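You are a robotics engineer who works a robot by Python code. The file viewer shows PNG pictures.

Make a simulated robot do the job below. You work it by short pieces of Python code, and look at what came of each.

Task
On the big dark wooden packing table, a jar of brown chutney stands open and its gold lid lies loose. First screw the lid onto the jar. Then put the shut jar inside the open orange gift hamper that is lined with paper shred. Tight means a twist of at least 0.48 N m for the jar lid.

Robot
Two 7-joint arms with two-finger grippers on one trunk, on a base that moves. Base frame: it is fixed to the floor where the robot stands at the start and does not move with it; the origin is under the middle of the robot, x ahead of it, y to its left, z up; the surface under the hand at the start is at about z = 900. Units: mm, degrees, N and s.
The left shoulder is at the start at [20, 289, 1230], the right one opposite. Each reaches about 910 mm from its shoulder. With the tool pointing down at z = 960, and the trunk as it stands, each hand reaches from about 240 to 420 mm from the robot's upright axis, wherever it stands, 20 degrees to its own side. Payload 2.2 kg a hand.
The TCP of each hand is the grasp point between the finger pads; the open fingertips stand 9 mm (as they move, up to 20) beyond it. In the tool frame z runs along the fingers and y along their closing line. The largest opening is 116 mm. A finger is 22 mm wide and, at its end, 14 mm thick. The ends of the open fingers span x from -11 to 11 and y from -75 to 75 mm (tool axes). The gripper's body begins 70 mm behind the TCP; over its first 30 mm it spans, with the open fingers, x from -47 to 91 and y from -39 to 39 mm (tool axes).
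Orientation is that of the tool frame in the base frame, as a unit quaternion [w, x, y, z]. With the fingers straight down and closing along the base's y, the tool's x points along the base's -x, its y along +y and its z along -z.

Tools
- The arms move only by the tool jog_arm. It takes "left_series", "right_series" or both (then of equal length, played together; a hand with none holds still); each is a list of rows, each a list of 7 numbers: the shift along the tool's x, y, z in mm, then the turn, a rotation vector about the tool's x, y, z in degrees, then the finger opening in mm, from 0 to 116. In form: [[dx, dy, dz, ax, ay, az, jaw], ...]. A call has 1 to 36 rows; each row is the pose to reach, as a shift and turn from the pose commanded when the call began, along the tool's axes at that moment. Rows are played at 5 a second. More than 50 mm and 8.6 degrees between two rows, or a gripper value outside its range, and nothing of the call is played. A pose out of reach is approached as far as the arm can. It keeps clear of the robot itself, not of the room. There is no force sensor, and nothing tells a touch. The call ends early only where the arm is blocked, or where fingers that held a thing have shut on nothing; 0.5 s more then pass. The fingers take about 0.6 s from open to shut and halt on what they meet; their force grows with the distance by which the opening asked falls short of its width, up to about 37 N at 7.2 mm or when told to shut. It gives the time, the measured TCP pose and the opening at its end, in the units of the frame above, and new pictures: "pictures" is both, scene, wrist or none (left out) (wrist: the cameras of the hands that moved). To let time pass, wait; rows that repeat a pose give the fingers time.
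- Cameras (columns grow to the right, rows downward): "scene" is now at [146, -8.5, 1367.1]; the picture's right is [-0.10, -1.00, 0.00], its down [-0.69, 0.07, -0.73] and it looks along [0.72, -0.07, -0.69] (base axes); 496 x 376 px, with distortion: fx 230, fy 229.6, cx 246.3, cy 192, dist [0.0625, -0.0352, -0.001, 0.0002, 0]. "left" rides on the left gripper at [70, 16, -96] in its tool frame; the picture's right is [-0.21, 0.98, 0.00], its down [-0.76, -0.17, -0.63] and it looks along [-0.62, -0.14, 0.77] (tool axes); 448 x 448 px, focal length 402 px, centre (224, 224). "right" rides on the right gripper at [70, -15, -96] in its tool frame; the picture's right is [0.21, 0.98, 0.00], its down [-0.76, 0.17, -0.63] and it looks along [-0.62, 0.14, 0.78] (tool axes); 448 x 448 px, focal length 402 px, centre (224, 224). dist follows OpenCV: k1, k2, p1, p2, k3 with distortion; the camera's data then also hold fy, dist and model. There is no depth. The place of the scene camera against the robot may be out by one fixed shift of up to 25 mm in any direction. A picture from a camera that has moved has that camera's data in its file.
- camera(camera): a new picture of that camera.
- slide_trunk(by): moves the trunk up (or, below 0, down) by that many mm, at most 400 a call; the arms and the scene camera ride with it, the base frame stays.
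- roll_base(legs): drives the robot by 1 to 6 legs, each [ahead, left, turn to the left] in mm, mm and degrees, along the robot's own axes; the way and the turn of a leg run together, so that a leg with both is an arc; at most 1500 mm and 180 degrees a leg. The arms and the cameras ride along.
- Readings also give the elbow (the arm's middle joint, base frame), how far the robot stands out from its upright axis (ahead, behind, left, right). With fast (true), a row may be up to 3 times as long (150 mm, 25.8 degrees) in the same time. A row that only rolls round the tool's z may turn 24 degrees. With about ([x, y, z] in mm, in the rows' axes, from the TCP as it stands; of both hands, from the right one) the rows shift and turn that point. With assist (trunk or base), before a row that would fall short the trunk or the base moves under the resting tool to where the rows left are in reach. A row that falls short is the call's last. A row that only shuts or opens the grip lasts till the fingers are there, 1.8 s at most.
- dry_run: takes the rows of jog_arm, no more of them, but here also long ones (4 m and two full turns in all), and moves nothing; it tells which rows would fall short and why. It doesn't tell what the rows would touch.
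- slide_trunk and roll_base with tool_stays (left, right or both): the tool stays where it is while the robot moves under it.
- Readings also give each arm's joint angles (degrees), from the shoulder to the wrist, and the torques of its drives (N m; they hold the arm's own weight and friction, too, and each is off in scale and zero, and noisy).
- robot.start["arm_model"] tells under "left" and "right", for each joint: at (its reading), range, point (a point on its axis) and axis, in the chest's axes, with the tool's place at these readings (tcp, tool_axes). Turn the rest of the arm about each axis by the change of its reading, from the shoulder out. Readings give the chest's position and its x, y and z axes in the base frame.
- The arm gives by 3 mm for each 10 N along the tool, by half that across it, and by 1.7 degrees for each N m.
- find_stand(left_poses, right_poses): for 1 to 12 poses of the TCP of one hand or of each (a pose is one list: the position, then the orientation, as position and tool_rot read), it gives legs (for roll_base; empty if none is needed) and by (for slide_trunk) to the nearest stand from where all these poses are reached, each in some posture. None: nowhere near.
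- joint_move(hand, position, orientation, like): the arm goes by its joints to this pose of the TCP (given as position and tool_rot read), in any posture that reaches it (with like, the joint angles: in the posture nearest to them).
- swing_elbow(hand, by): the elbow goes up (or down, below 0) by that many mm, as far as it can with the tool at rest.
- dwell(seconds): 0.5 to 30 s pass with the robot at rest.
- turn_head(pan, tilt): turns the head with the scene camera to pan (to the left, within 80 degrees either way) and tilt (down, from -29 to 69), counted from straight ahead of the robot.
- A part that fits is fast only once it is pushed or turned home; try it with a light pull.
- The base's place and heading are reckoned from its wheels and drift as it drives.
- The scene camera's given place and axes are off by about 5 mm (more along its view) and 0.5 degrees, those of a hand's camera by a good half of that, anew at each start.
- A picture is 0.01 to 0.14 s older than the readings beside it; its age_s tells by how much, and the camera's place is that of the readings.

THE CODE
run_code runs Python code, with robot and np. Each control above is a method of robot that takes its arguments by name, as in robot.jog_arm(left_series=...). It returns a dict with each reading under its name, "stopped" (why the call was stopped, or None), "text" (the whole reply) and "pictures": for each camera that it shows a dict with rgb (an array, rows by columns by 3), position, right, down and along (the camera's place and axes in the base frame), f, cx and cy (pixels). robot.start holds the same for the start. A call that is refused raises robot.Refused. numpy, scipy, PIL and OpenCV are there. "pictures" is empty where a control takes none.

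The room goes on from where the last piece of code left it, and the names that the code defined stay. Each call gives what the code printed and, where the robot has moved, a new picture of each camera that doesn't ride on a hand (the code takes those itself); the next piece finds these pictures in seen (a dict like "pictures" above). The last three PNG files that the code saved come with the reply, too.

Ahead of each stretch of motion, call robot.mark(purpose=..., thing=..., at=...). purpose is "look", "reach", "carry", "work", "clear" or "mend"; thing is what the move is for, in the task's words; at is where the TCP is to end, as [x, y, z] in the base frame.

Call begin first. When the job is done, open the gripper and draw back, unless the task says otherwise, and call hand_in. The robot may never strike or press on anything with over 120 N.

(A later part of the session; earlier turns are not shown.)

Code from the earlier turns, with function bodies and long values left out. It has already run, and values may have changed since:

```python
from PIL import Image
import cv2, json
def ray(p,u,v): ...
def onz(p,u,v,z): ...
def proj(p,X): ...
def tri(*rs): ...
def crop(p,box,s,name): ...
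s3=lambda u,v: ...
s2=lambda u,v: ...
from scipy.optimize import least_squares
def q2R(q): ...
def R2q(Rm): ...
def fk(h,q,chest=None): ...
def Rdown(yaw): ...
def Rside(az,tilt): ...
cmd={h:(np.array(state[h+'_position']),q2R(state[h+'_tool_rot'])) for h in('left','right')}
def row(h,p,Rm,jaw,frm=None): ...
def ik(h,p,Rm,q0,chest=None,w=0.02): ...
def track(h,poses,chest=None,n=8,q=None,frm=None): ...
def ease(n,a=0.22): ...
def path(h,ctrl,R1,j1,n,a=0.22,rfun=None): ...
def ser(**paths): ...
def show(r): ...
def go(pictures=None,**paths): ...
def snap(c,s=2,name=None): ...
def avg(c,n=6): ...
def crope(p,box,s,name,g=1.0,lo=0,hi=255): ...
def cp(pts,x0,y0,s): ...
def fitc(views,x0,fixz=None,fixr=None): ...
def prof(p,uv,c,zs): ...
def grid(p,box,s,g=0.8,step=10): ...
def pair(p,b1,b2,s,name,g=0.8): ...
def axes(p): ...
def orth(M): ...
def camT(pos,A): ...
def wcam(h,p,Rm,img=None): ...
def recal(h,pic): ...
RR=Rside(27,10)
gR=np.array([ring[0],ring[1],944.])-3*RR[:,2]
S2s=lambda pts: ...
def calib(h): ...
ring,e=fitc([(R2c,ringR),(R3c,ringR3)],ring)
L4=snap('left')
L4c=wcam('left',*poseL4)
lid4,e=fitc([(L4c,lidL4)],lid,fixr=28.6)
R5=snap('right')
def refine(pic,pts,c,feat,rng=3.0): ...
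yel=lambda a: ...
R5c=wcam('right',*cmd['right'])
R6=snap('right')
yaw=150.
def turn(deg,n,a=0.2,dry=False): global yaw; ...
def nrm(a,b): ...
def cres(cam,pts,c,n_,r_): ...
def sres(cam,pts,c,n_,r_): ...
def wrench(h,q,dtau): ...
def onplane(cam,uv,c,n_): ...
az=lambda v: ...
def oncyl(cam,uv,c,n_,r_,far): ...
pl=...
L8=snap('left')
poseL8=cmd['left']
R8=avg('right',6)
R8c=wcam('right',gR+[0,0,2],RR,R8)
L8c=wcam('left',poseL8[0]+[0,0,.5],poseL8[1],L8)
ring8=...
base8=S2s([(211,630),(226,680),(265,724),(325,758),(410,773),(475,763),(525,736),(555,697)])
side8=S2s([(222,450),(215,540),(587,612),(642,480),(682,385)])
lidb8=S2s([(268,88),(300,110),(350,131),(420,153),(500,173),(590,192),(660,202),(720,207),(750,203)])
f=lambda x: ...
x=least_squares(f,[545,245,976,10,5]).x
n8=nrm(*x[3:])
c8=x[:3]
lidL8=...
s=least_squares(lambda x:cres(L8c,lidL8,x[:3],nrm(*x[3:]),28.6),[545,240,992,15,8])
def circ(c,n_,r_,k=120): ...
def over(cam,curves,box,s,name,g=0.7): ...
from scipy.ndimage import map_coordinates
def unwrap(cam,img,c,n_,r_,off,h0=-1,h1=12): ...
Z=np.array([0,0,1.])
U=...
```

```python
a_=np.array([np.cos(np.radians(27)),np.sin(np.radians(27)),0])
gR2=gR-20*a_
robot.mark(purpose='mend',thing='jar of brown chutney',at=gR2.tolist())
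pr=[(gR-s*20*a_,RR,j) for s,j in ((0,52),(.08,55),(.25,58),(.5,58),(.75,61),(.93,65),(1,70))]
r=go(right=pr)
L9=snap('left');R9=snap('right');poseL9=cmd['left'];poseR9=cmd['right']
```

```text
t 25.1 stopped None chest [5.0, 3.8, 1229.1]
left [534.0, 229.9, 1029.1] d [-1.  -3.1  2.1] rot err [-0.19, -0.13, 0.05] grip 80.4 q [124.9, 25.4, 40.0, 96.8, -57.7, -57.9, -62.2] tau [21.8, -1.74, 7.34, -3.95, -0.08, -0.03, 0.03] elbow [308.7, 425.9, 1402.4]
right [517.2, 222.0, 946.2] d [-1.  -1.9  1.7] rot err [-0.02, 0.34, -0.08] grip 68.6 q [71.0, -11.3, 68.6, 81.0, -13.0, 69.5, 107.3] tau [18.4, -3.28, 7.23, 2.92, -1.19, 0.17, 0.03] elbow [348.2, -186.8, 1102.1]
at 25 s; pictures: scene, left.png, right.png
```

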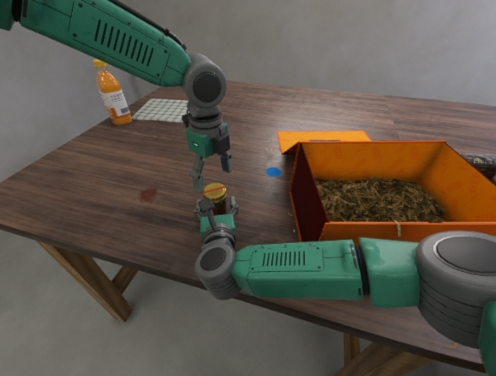

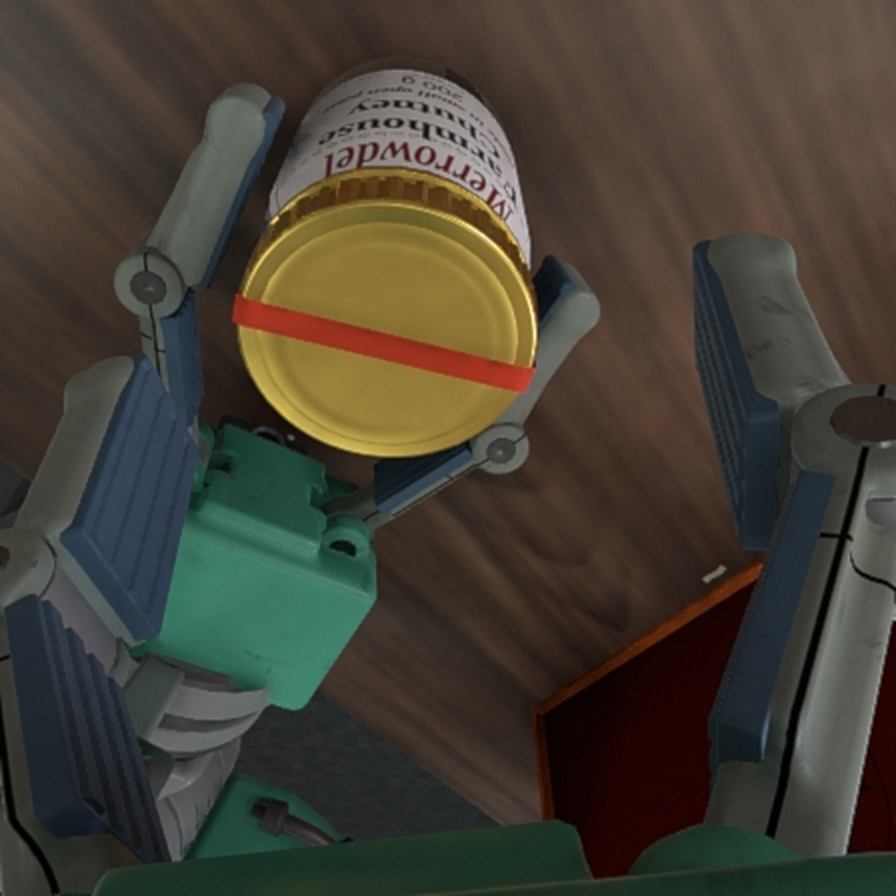

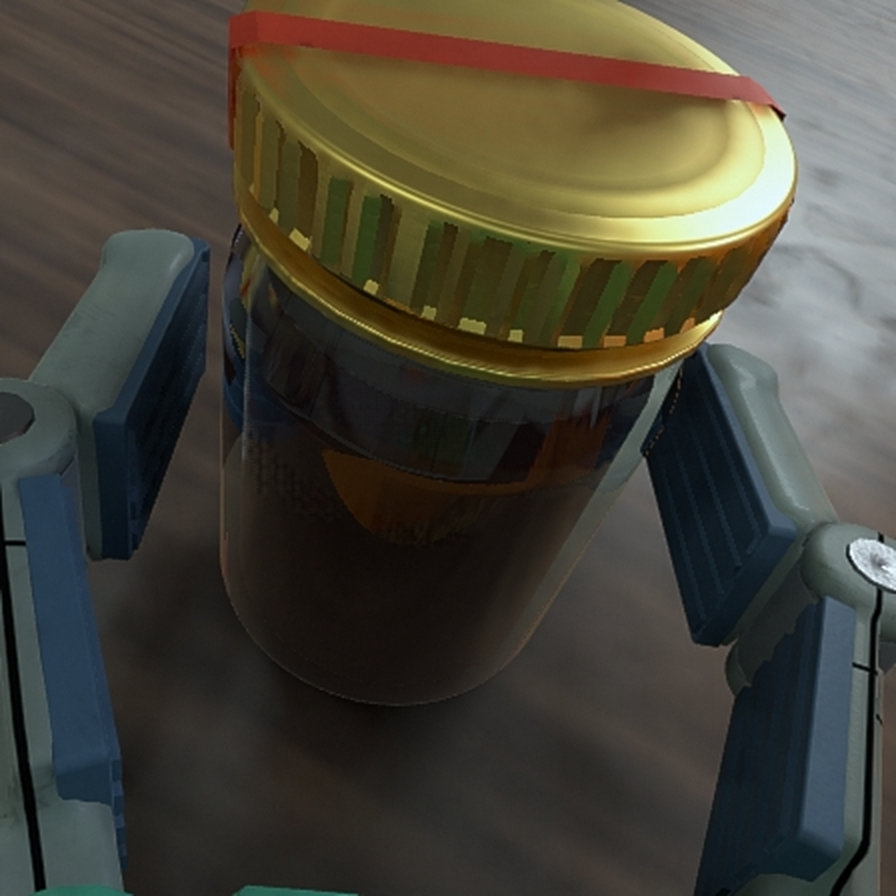

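```python
R9c=wcam('right',*poseR9,R9);L9c=wcam('left',*poseL9,L9)
ring9=refine(R9,S2s([(237,205),(255,243),(310,302),(390,350),(470,377),(570,388),(660,371),(712,335)]),s2(480,225),yel,2)
lidb9=S2s([(270,221),(300,250),(365,291),(425,316),(470,332),(515,342),(570,348),(615,348),(655,342),(700,324),(735,295)])
c9=fitc([(R9c,ring9)],ring,fixz=976.2);print('ring',c9)
for z in (980,981,982,983):print(fitc([(R9c,lidb9)],[520,225,980,29],fixz=z))
lidL9=S2s([(390,201),(325,210),(275,241),(248,283),(242,355),(262,400),(305,438),(350,454),(392,457),(440,450),(490,425),(520,395),(537,335),(525,280),(495,240),(445,210)])
lid9=fitc([(L9c,lidL9)],[520,225,990,28],fixr=28.6)[0];print('lid',lid9)
for z in (988,990,992):print(fitc([(L9c,lidL9)],lid9,fixz=z))
def strip(cam,a,b,z): return az(onz(cam,*s2(*b),z)-onz(cam,*s2(*a),z))
print('strip',strip(L9c,(236,307),(533,380),990),strip(R9c,(240,27),(760,92),992))
crope(R9,(100,0,400,220),5,'a.png',0.6)
```

```text
ring (array([517.2, 225.1, 976.2,  28.8]), 0.15)
(array([520.2, 226.3, 980. ,  30.4]), 0.1)
(array([518.5, 225.7, 981. ,  29.7]), 0.1)
(array([516.8, 225.1, 982. ,  29.1]), 0.1)
(array([515. , 224.5, 983. ,  28.5]), 0.1)
lid [522.7 227.1 990.8  28.6]
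(array([521.6, 225.7, 988. ,  29.2]), 0.37)
(array([522.4, 226.7, 990. ,  28.8]), 0.37)
(array([523.2, 227.7, 992. ,  28.3]), 0.36)
strip -48.9 -48.4
at 25 s; pictures: a.png
```

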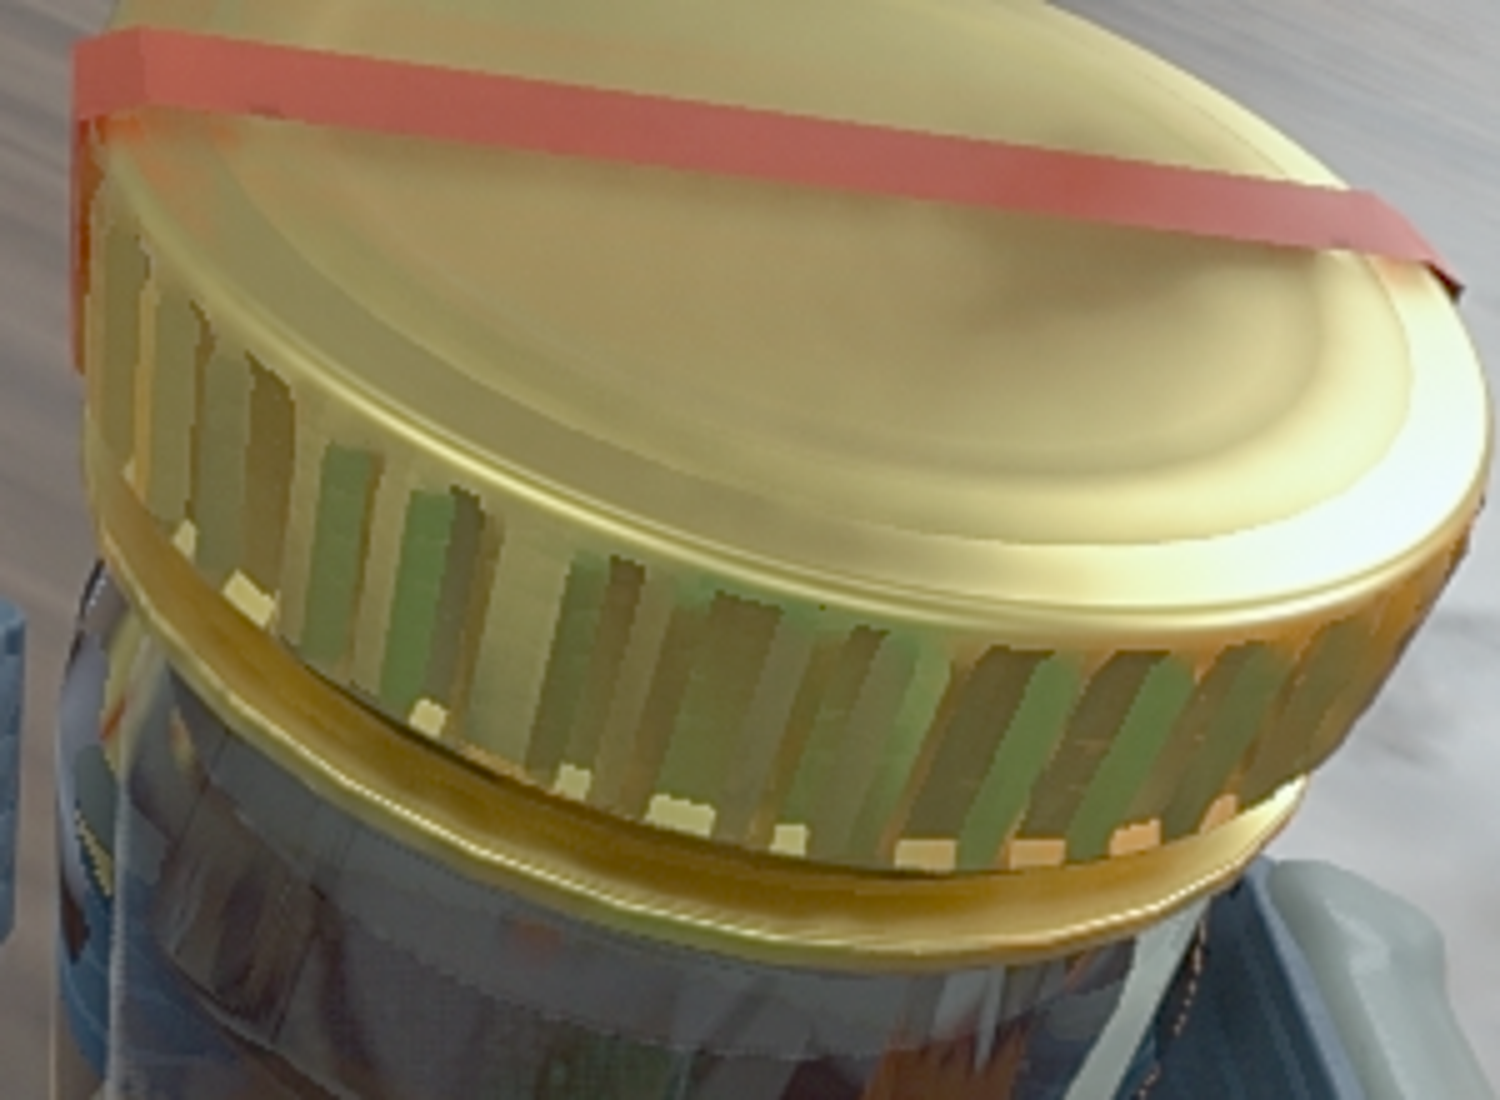

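```python
gR3=np.array([517.4,225.2,944.]); gL=np.array([522.6,226.9,1000.])
robot.mark(purpose='mend',thing='gold lid and jar of brown chutney',at=gL.tolist())
pl=path('left',[[522.6,226.9,1022],gL],Rdown(yaw),66,5,a=0.35); pl+=[(gL,Rdown(yaw),j) for j in (57,42,42)]
pr=[(gR3,RR,j) for j in (66,61,55,45,45,45,45,45)]
r=go(left=pl,right=pr)
L10=snap('left');R10=snap('right');poseL10=cmd['left'];poseR10=cmd['right']
tau0={h:np.array(r[h+'_joint torques']) for h in cmd}
```

```text
t 27.9 stopped None chest [5.0, 3.9, 1229.1]
left [520.8, 223.9, 1001.8] d [-1.8 -3.   1.8] rot err [-0.12, -0.23, 0.05] grip 53.7 q [123.8, 24.5, 38.2, 99.7, -59.7, -53.6, -59.2] tau [20.2, -1.99, 6.63, -3.3, 0.25, -0.55, 0.04] elbow [314.5, 424.0, 1399.1]
right [515.1, 221.8, 944.5] d [-2.3 -3.4  0.5] rot err [-0.06, -0.08, 0.27] grip 54.7 q [70.9, -11.5, 68.3, 80.9, -13.5, 69.7, 107.4] tau [19.39, -1.12, 7.94, 1.73, -1.1, 0.4, 0.09] elbow [346.9, -187.8, 1102.2]
at 28 s; pictures: scene, left.png, right.png
```

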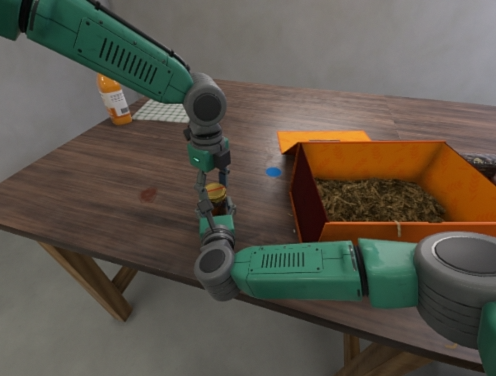

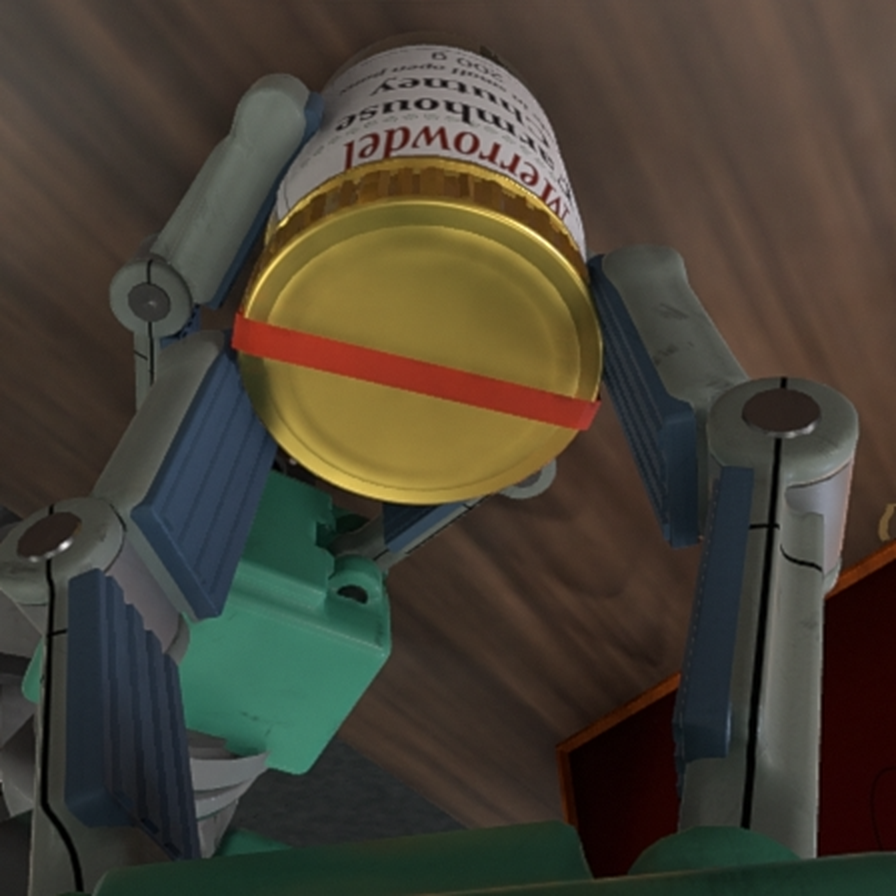

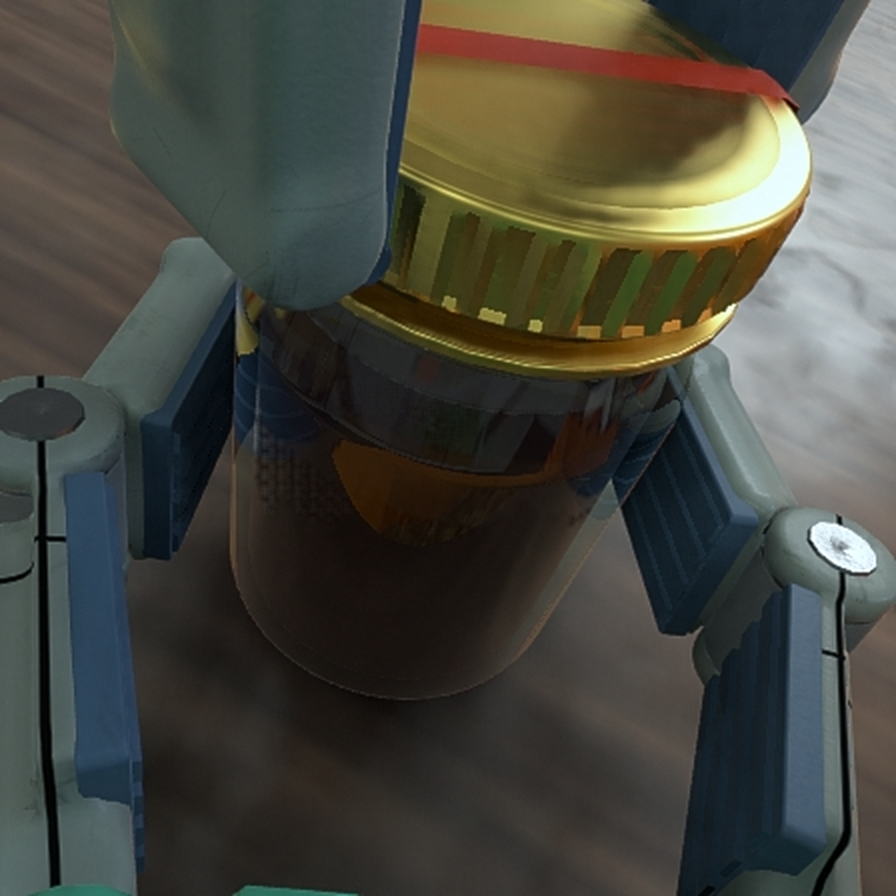

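```python
def band(cam,img,c,r_,A,H):
    X=np.stack([c[0]+r_*np.cos(np.radians(A)),c[1]+r_*np.sin(np.radians(A)),0*A],1)[None]+np.array(H)[:,None,None]*Z
    uv=proj(cam,X.reshape(-1,3)); g=img['rgb'].astype(float).mean(2)
    return map_coordinates(g,[uv[:,1],uv[:,0]],order=1).reshape(len(H),len(A))
def rotby(cam,i0,i1,c,r_,A,H,rng=(-25,25)):
    from scipy.ndimage import gaussian_filter1d as gf
    hp=lambda b:b-gf(b,12,axis=1)
    b0=hp(band(cam,i0,c,r_,A,H)); sh=np.arange(*rng,.25)
    sc=[np.corrcoef(b0.ravel(),hp(band(cam,i1,c,r_,A+s,H)).ravel())[0,1] for s in sh]; k=int(np.argmax(sc)); return float(sh[k]),round(float(sc[k]),2)
L10c=wcam('left',*poseL10);R10c=wcam('right',*poseR10)
def stripL(img):
    a=img['rgb'].astype(float); m=(a[...,0]>120)&(a[...,0]>2.2*a[...,1]); m[:,:105]=0;m[:,315:]=0;m[270:]=0
    nl,lab,st,_=cv2.connectedComponentsWithStats(m.astype(np.uint8)); m=lab==1+np.argmax(st[1:,4])
    X=np.array([onz(L10c,u,v,990.5)[:2] for v,u in zip(*np.nonzero(m))]); c=X.mean(0); d=np.linalg.svd(X-c,full_matrices=False)[2][0]
    return az(d*np.sign(d[0])),c
def report(Ln,Rn,L0=None,R0=None):
    L0=L0 or L10;R0=R0 or R10
    print('strip in left hand',stripL(L0),stripL(Ln))
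    print('label in left hand',rotby(L10c,L0,Ln,gL,29.8,np.arange(35,105,.5),np.arange(925,962,1.)))
    print('lid in right hand',rotby(R10c,R0,Rn,[517.6,225],29.2,np.arange(190,245,.5),np.arange(982,990,.3)))
robot.mark(purpose='work',thing='gold lid',at=gL.tolist())
r=turn(10,5)
L11=snap('left');R11=snap('right');report(L11,R11)
for h in cmd:print(h,np.round(wrench(h,r[h+'_joint angles'],np.array(r[h+'_joint torques'])-tau0[h]),2).tolist())
```

```text
2.500000000000001 every row is in reach
t 29.2 stopped None chest [5.1, 4.0, 1229.1]
left [521.1, 224.4, 1001.9] d [-1.5 -2.5  1.9] rot err [-0.3, -0.17, 1.85] grip 53.7 q [123.2, 25.2, 39.2, 99.6, -60.6, -54.4, -67.0] tau [21.73, -1.91, 7.39, -3.42, -0.84, -0.65, -1.0] elbow [316.2, 426.3, 1395.1]
right [517.1, 221.8, 944.5] d [-0.3 -3.4  0.5] rot err [-0.14, -0.14, -1.81] grip 54.7 q [70.5, -12.2, 68.6, 80.0, -13.0, 71.4, 107.1] tau [18.72, -2.62, 7.59, 2.4, -1.53, -0.17, -0.07] elbow [344.9, -178.8, 1101.1]
strip in left hand (-48.8, array([520.7, 227.5])) (-46.3, array([520.9, 225.7]))
label in left hand (2.5, 0.19)
lid in right hand (-3.25, 0.35)
left [-0.34, 2.28, 2.64, -0.03, -0.47, -1.04]
right [-0.72, 2.34, -1.72, 0.11, -0.55, 0.18]
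at 29 s; pictures: scene, left.png, right.png
```

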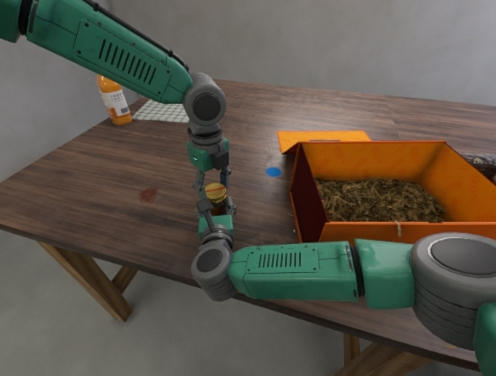

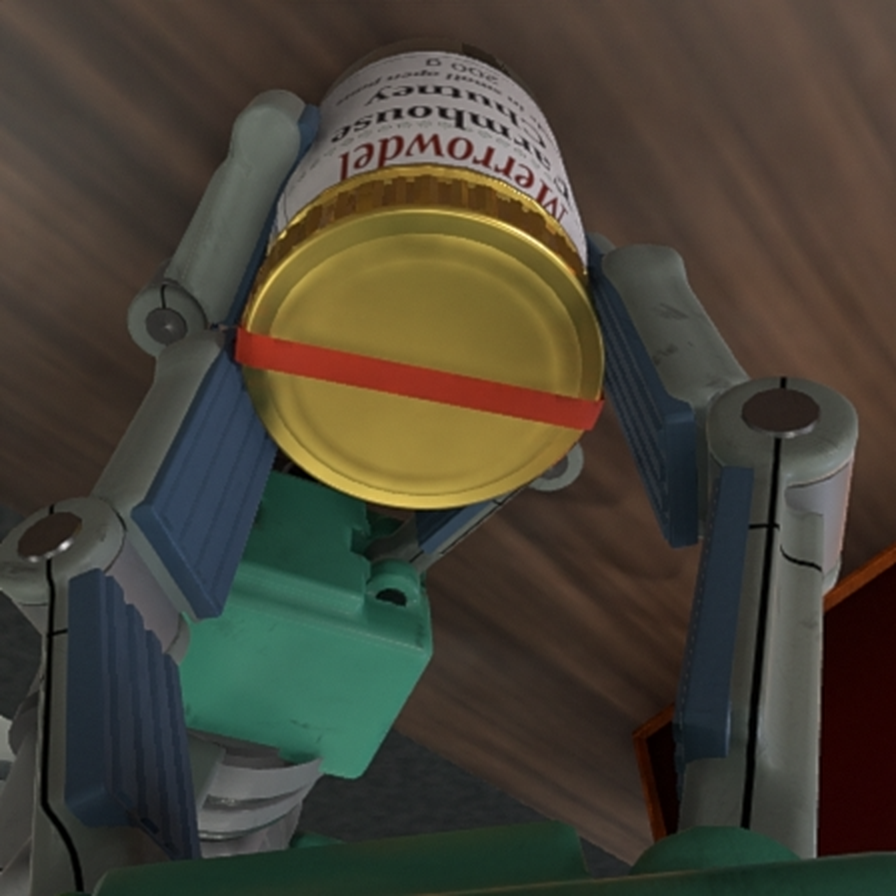

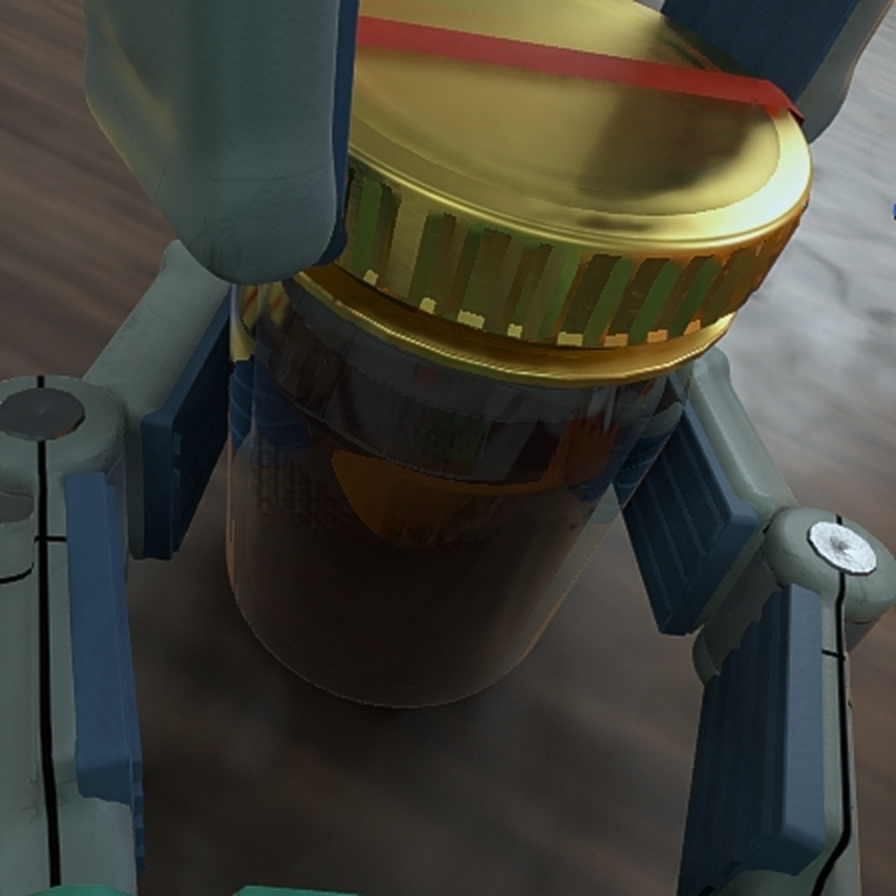

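```python
robot.mark(purpose='mend',thing='gold lid',at=gL.tolist())
r=turn(-16,5)
L12=snap('left');R12=snap('right');report(L12,R12)
for h in cmd:print(h,np.round(wrench(h,r[h+'_joint angles'],np.array(r[h+'_joint torques'])-tau0[h]),2).tolist())
```

```text
-1.9999999999999982 every row is in reach
t 30.4 stopped None chest [4.6, 4.2, 1229.4]
left [520.7, 225.4, 1002.9] d [-1.9 -1.5  2.9] rot err [-0.07, 0.09, -0.79] grip 53.2 q [123.9, 24.0, 37.6, 99.2, -58.7, -53.6, -54.8] tau [20.96, -2.2, 6.28, -4.34, 0.11, 0.4, 0.44] elbow [314.1, 419.1, 1402.1]
right [517.0, 222.4, 943.8] d [-0.4 -2.8 -0.2] rot err [0.18, 0.16, 0.83] grip 54.7 q [71.1, -11.0, 68.3, 81.0, -13.6, 68.6, 107.7] tau [18.71, -2.77, 7.45, 2.23, -1.32, 0.8, 0.06] elbow [351.1, -189.5, 1106.4]
strip in left hand (-48.8, array([520.7, 227.5])) (-46.0, array([520.8, 225.5]))
label in left hand (-7.0, 0.15)
lid in right hand (6.25, 0.31)
left [1.21, -0.79, -1.27, -0.22, -0.74, 0.4]
right [-2.93, 2.39, -1.48, 0.14, -0.71, -1.01]
at 30 s; pictures: scene, left.png, right.png
```

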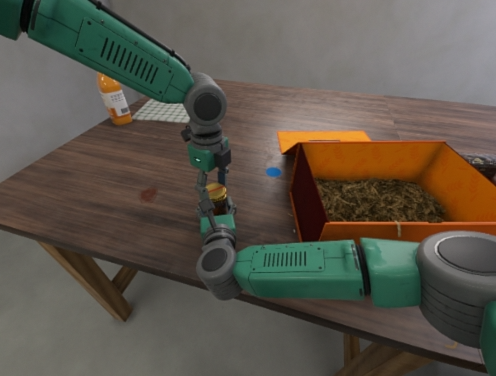

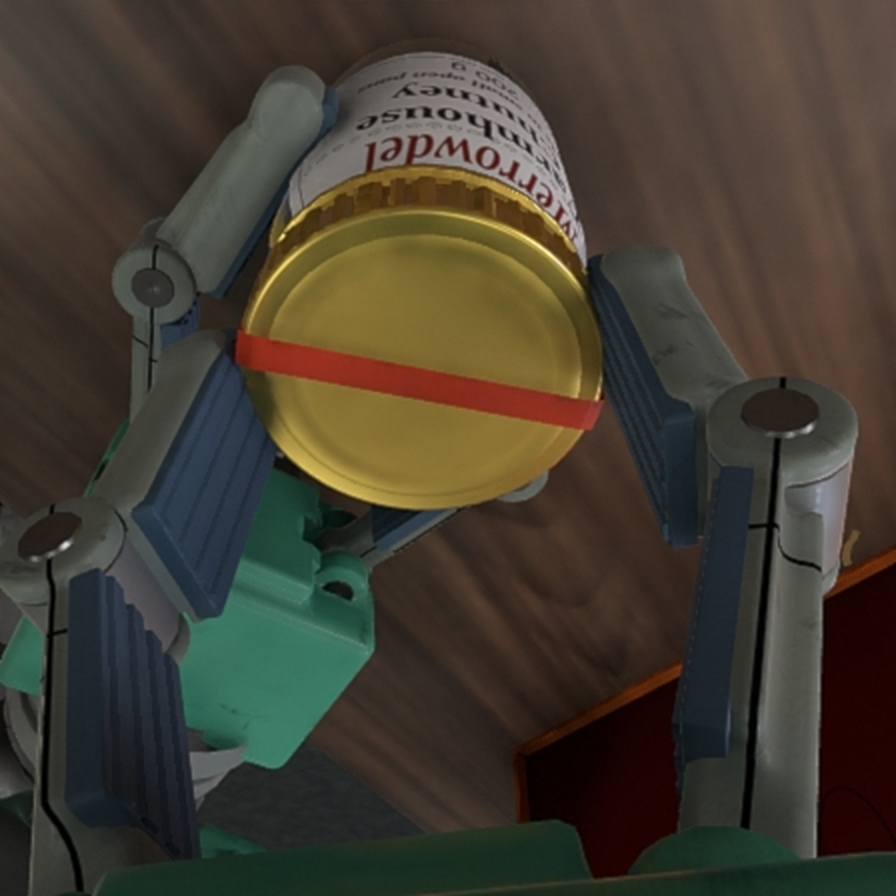

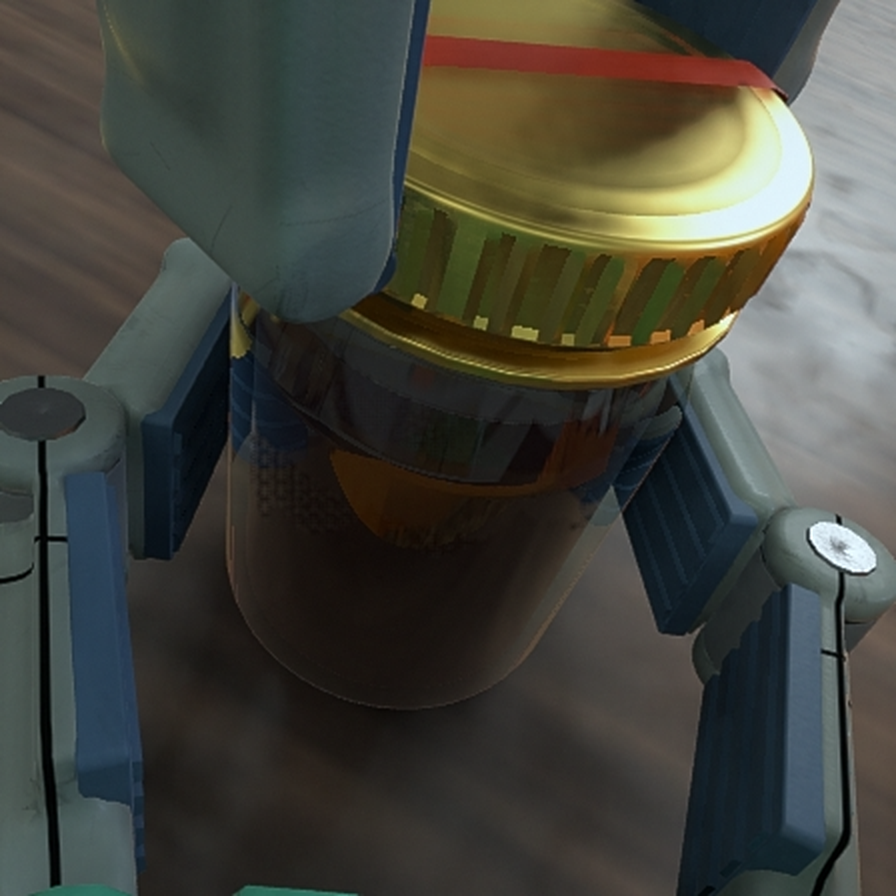

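```python
robot.mark(purpose='mend',thing='gold lid',at=gL.tolist())
r=turn(-124,13)
L13=snap('left');R13=snap('right');print(stripL(L13),yaw)
for h in cmd:print(h,np.round(wrench(h,r[h+'_joint angles'],np.array(r[h+'_joint torques'])-tau0[h]),2).tolist())
```

```text
-2.2928994082840237 every row is in reach
t 33.2 stopped None chest [4.8, 1.6, 1230.2]
left [520.4, 225.1, 1003.5] d [-2.2 -1.8  3.5] rot err [-0.23, -0.04, 0.04] grip 53.2 q [133.3, 6.8, 16.7, 99.4, -27.3, -38.8, 48.7] tau [20.07, -0.18, 1.54, -4.89, -0.34, 0.08, 0.01] elbow [303.5, 325.9, 1460.3]
right [516.9, 222.2, 943.9] d [-0.5 -3.  -0.1] rot err [0.01, 0.18, -0.08] grip 54.7 q [70.8, -11.6, 68.4, 80.5, -13.2, 69.3, 107.5] tau [19.66, -2.77, 7.38, 3.21, -1.29, 0.32, 0.0] elbow [348.9, -187.0, 1104.2]
(-46.1, array([520.6, 225.7])) 20.0
left [4.0, 9.25, -3.12, -1.29, -0.21, -0.03]
right [-3.89, -1.25, 1.79, -0.11, 0.02, 0.01]
at 33 s; pictures: scene, left.png, right.png
```

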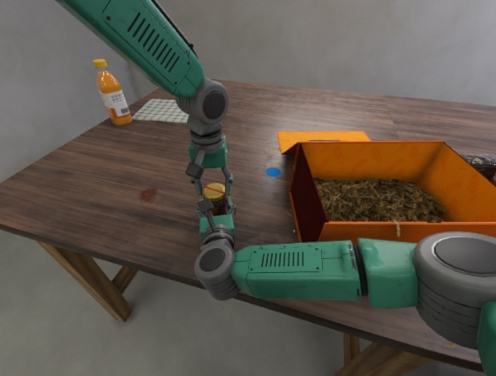

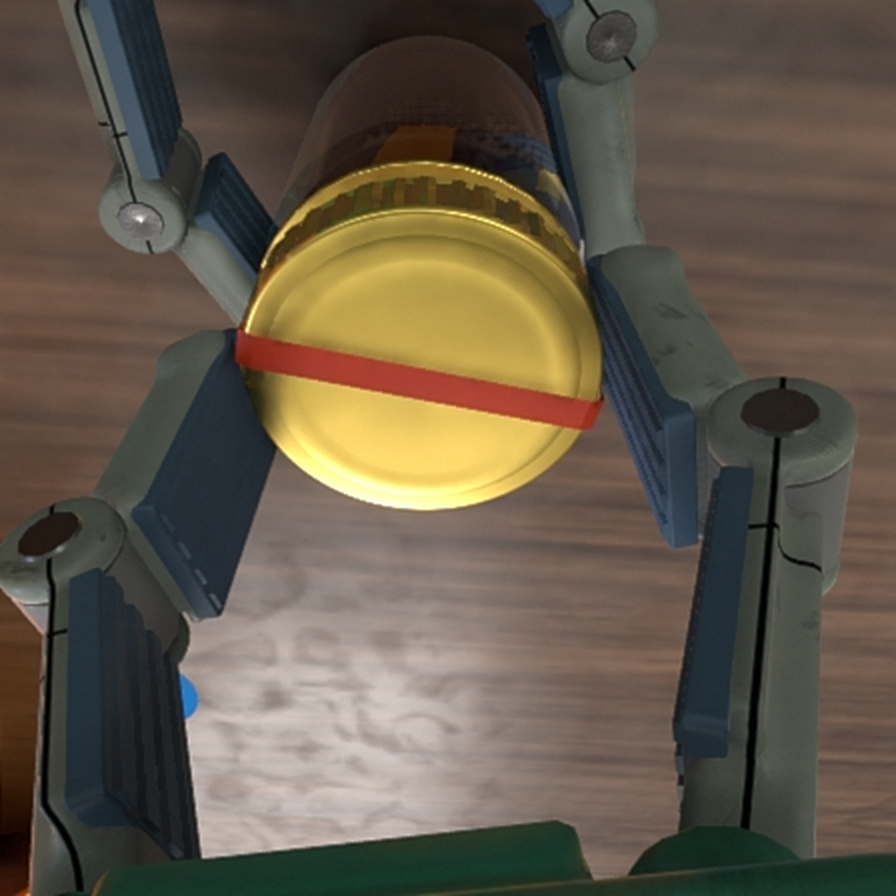

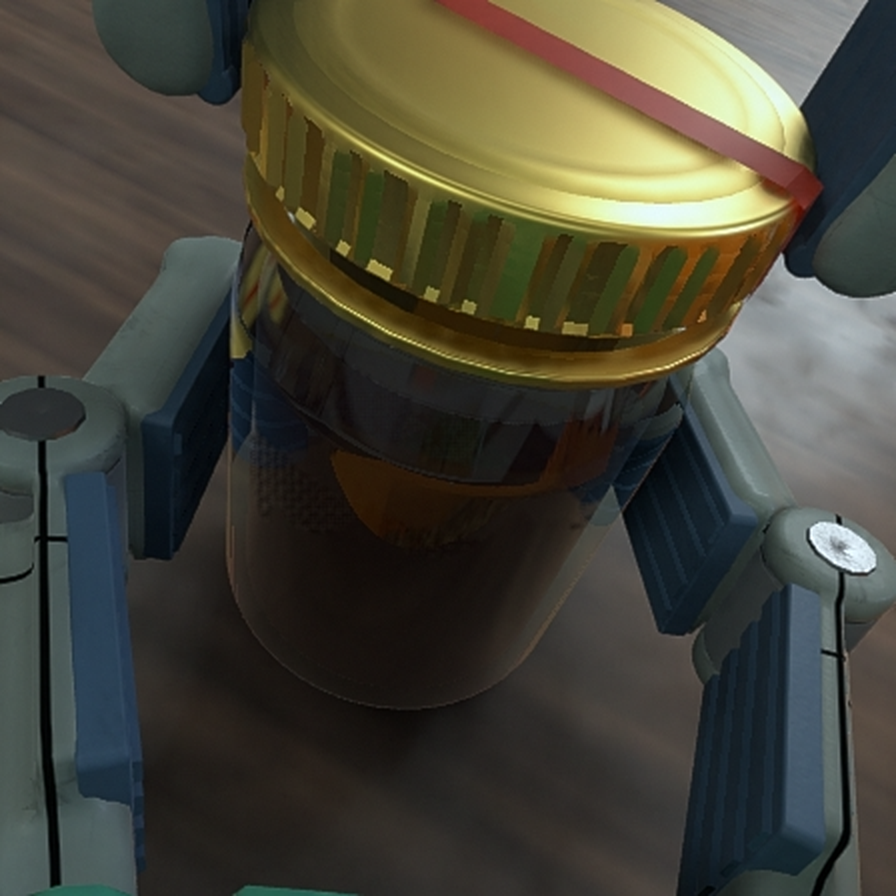

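```python
robot.mark(purpose='work',thing='gold lid',at=[522.6,226.9,998])
n=13;e_=ease(n,0.15)
pl=[(np.array([522.6,226.9,1000-2*min(1,(i+1)/2)]),Rdown(yaw-86*s),42) for i,s in enumerate(e_)]
r=go(left=pl);yaw-=86
L14=snap('left');R14=snap('right');print(stripL(L14),yaw)
```

```text
t 36.0 stopped None chest [4.6, 2.0, 1230.1]
left [521.2, 225.4, 1002.0] d [-1.4 -1.5  4. ] rot err [-0.16, -0.03, 0.81] grip 53.2 q [127.3, 19.7, 31.3, 99.4, -51.5, -48.4, -19.4] tau [18.22, -1.26, 4.32, -3.94, -0.67, -0.2, -0.17] elbow [315.8, 395.7, 1418.4]
right [516.7, 222.2, 943.9] d [-0.7 -3.  -0.1] rot err [0.12, 0.04, -0.16] grip 54.7 q [70.7, -11.7, 68.4, 80.3, -13.3, 69.7, 107.5] tau [19.75, -2.68, 7.49, 3.44, -1.43, 0.29, -0.05] elbow [345.8, -185.6, 1106.3]
(-46.0, array([520. , 226.2])) -66.0
at 36 s; pictures: scene, left.png, right.png
```

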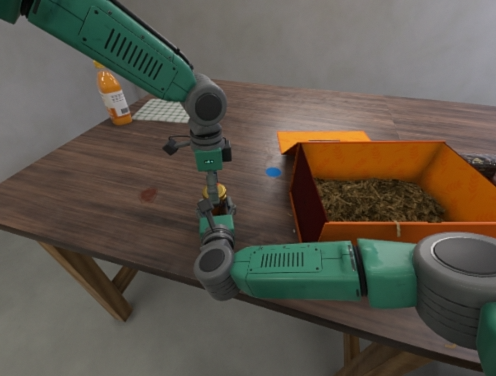

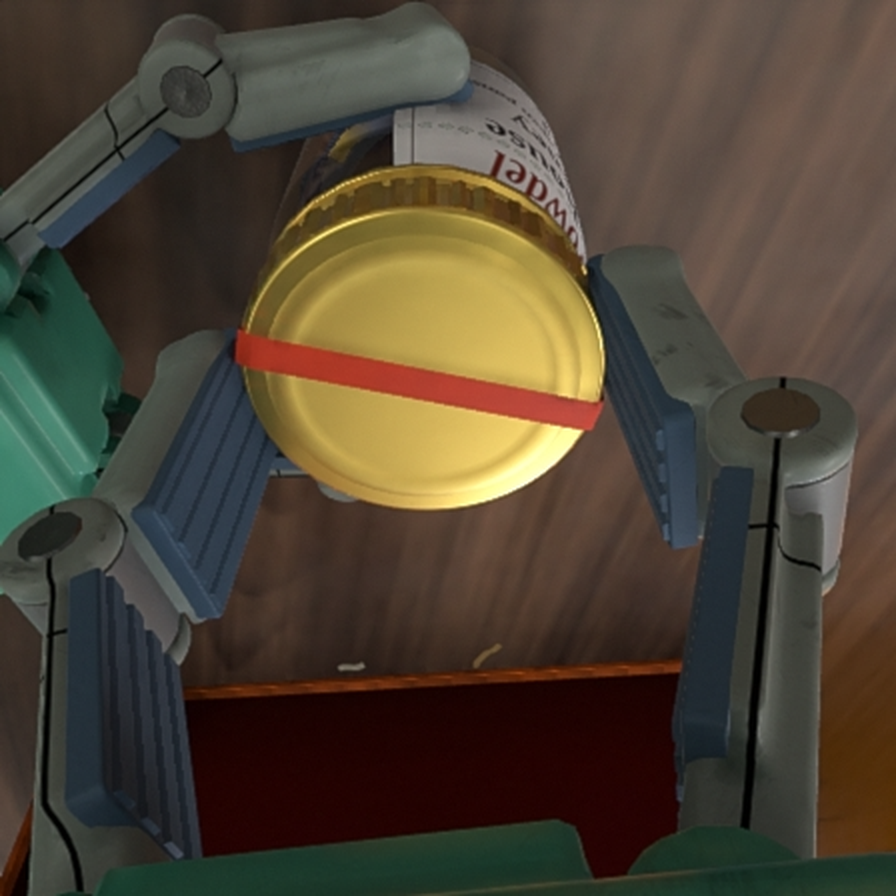

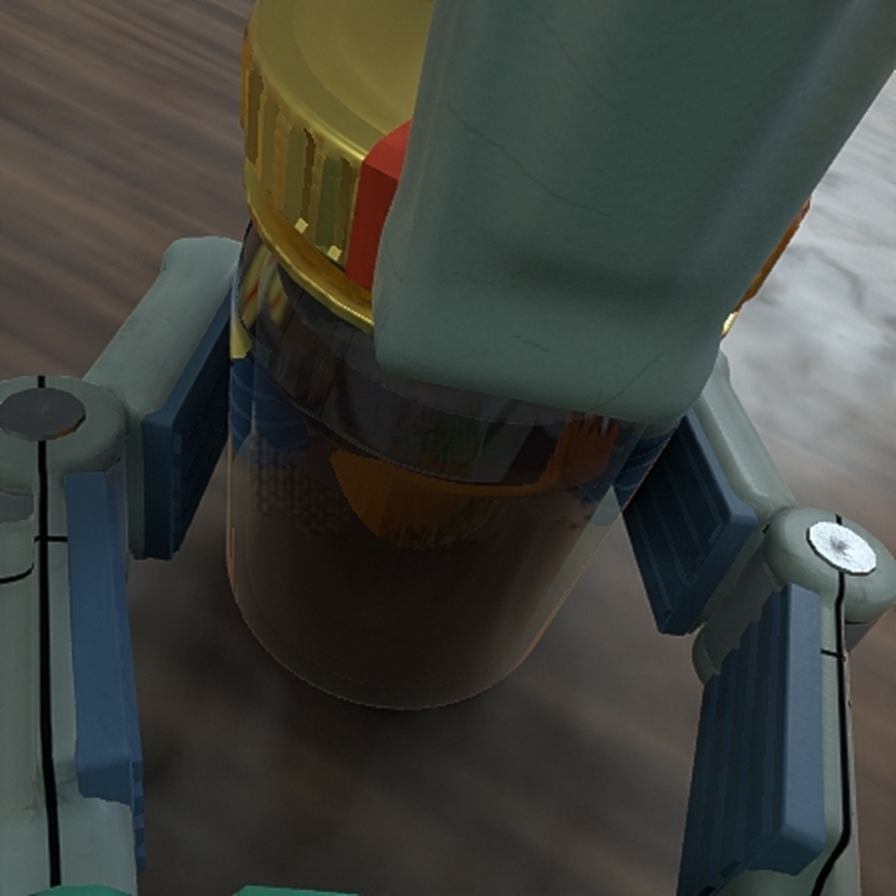

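```python
r=turn(14,4)
L15=snap('left');R15=snap('right');print(stripL(L15),yaw)
print('label in left hand',rotby(L10c,L14,L15,gL-[1.5,2,0],29.8,np.arange(25,75,.5),np.arange(950,970,1.)))
```

```text
4.375 every row is in reach
t 37.2 stopped None chest [5.5, 2.6, 1230.1]
left [521.5, 225.2, 1001.9] d [-1.1 -1.7  3.9] rot err [-0.18, 0.15, 1.45] grip 53.2 q [125.8, 21.6, 34.0, 99.3, -54.7, -50.7, -31.0] tau [19.8, -2.96, 5.85, -3.44, -0.59, 0.33, -0.41] elbow [316.8, 405.9, 1412.0]
right [516.8, 222.1, 943.9] d [-0.6 -3.1 -0.1] rot err [0.16, 0.03, -0.76] grip 54.7 q [70.6, -11.8, 68.5, 80.3, -13.2, 70.2, 107.5] tau [19.3, -3.12, 7.7, 3.66, -1.66, -0.1, -0.16] elbow [348.5, -186.0, 1102.7]
(-45.8, array([520.2, 226.1])) -80.0
label in left hand (13.25, 0.8)
at 37 s; pictures: scene, left.png, right.png
```

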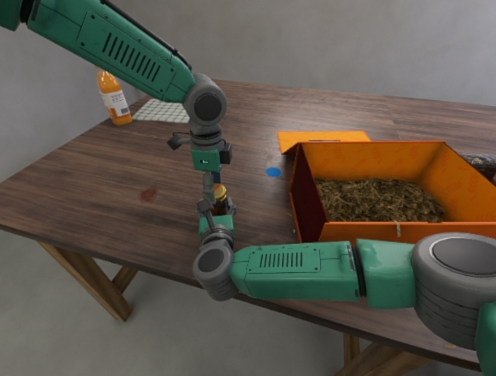

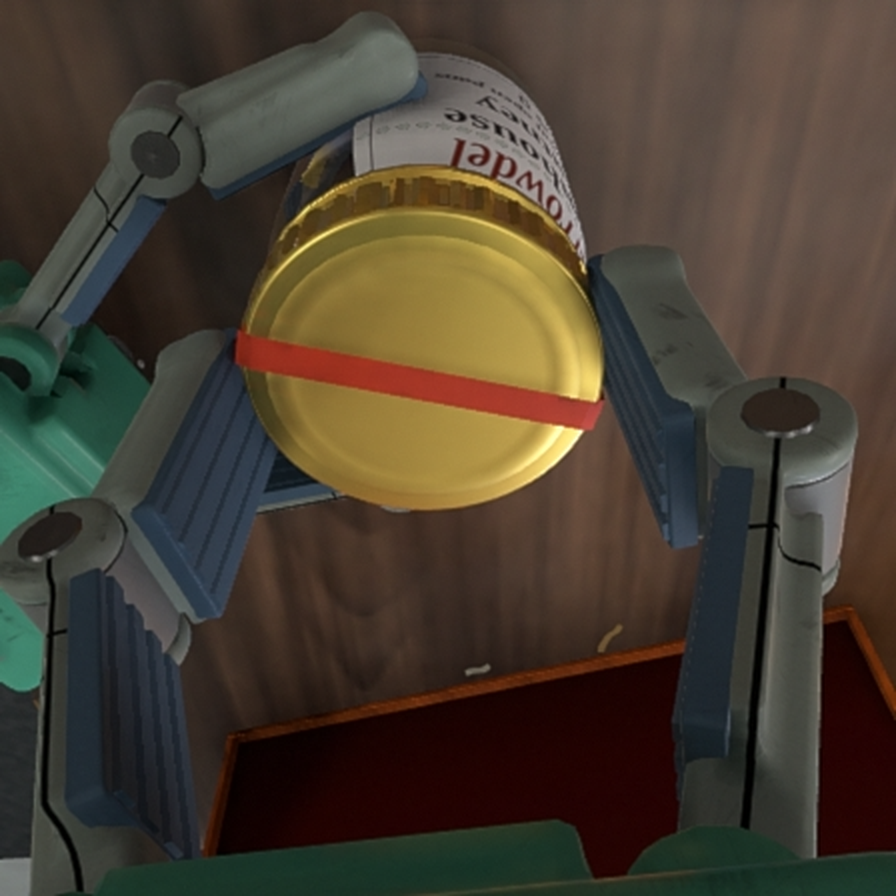

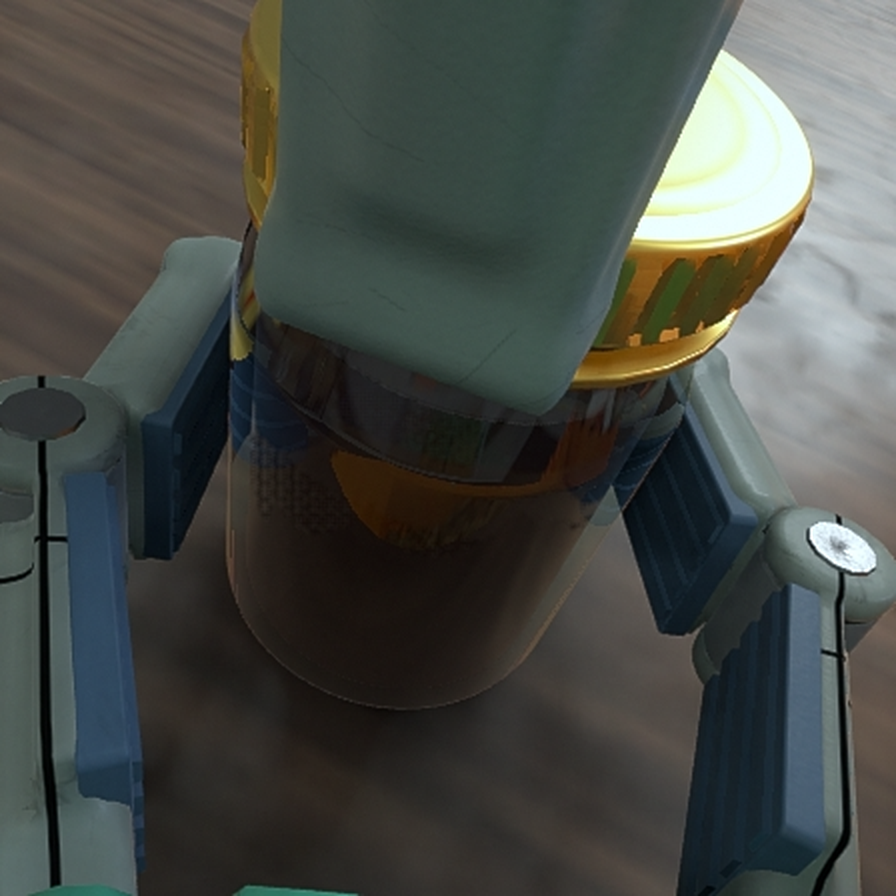

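```python
r=turn(16,5)
L16=snap('left');R16=snap('right');print(stripL(L16),yaw)
print('label in left hand',rotby(L10c,L15,L16,gL-[1.5,2,0],29.8,np.arange(25,85,.5),np.arange(950,970,1.)))
```

```text
4.000000000000001 every row is in reach
t 38.4 stopped None chest [5.8, 2.6, 1230.1]
left [521.7, 223.0, 1002.0] d [-0.9 -3.9  4. ] rot err [-0.39, 0.26, 2.51] grip 53.5 q [124.8, 23.0, 36.0, 99.4, -56.9, -52.0, -44.3] tau [20.2, -2.55, 5.16, -3.96, -1.63, -0.12, -1.17] elbow [319.4, 414.4, 1401.2]
right [517.7, 221.3, 945.2] d [ 0.3 -3.9  1.2] rot err [-0.1, 0.04, -1.74] grip 54.9 q [70.4, -12.3, 68.7, 79.5, -12.9, 71.2, 107.1] tau [18.25, -3.47, 6.78, 3.9, -1.83, -0.28, -0.01] elbow [345.8, -183.0, 1103.0]
(-44.8, array([520.3, 225.5])) -96.0
label in left hand (9.0, 0.75)
at 38 s; pictures: scene, left.png, right.png
```

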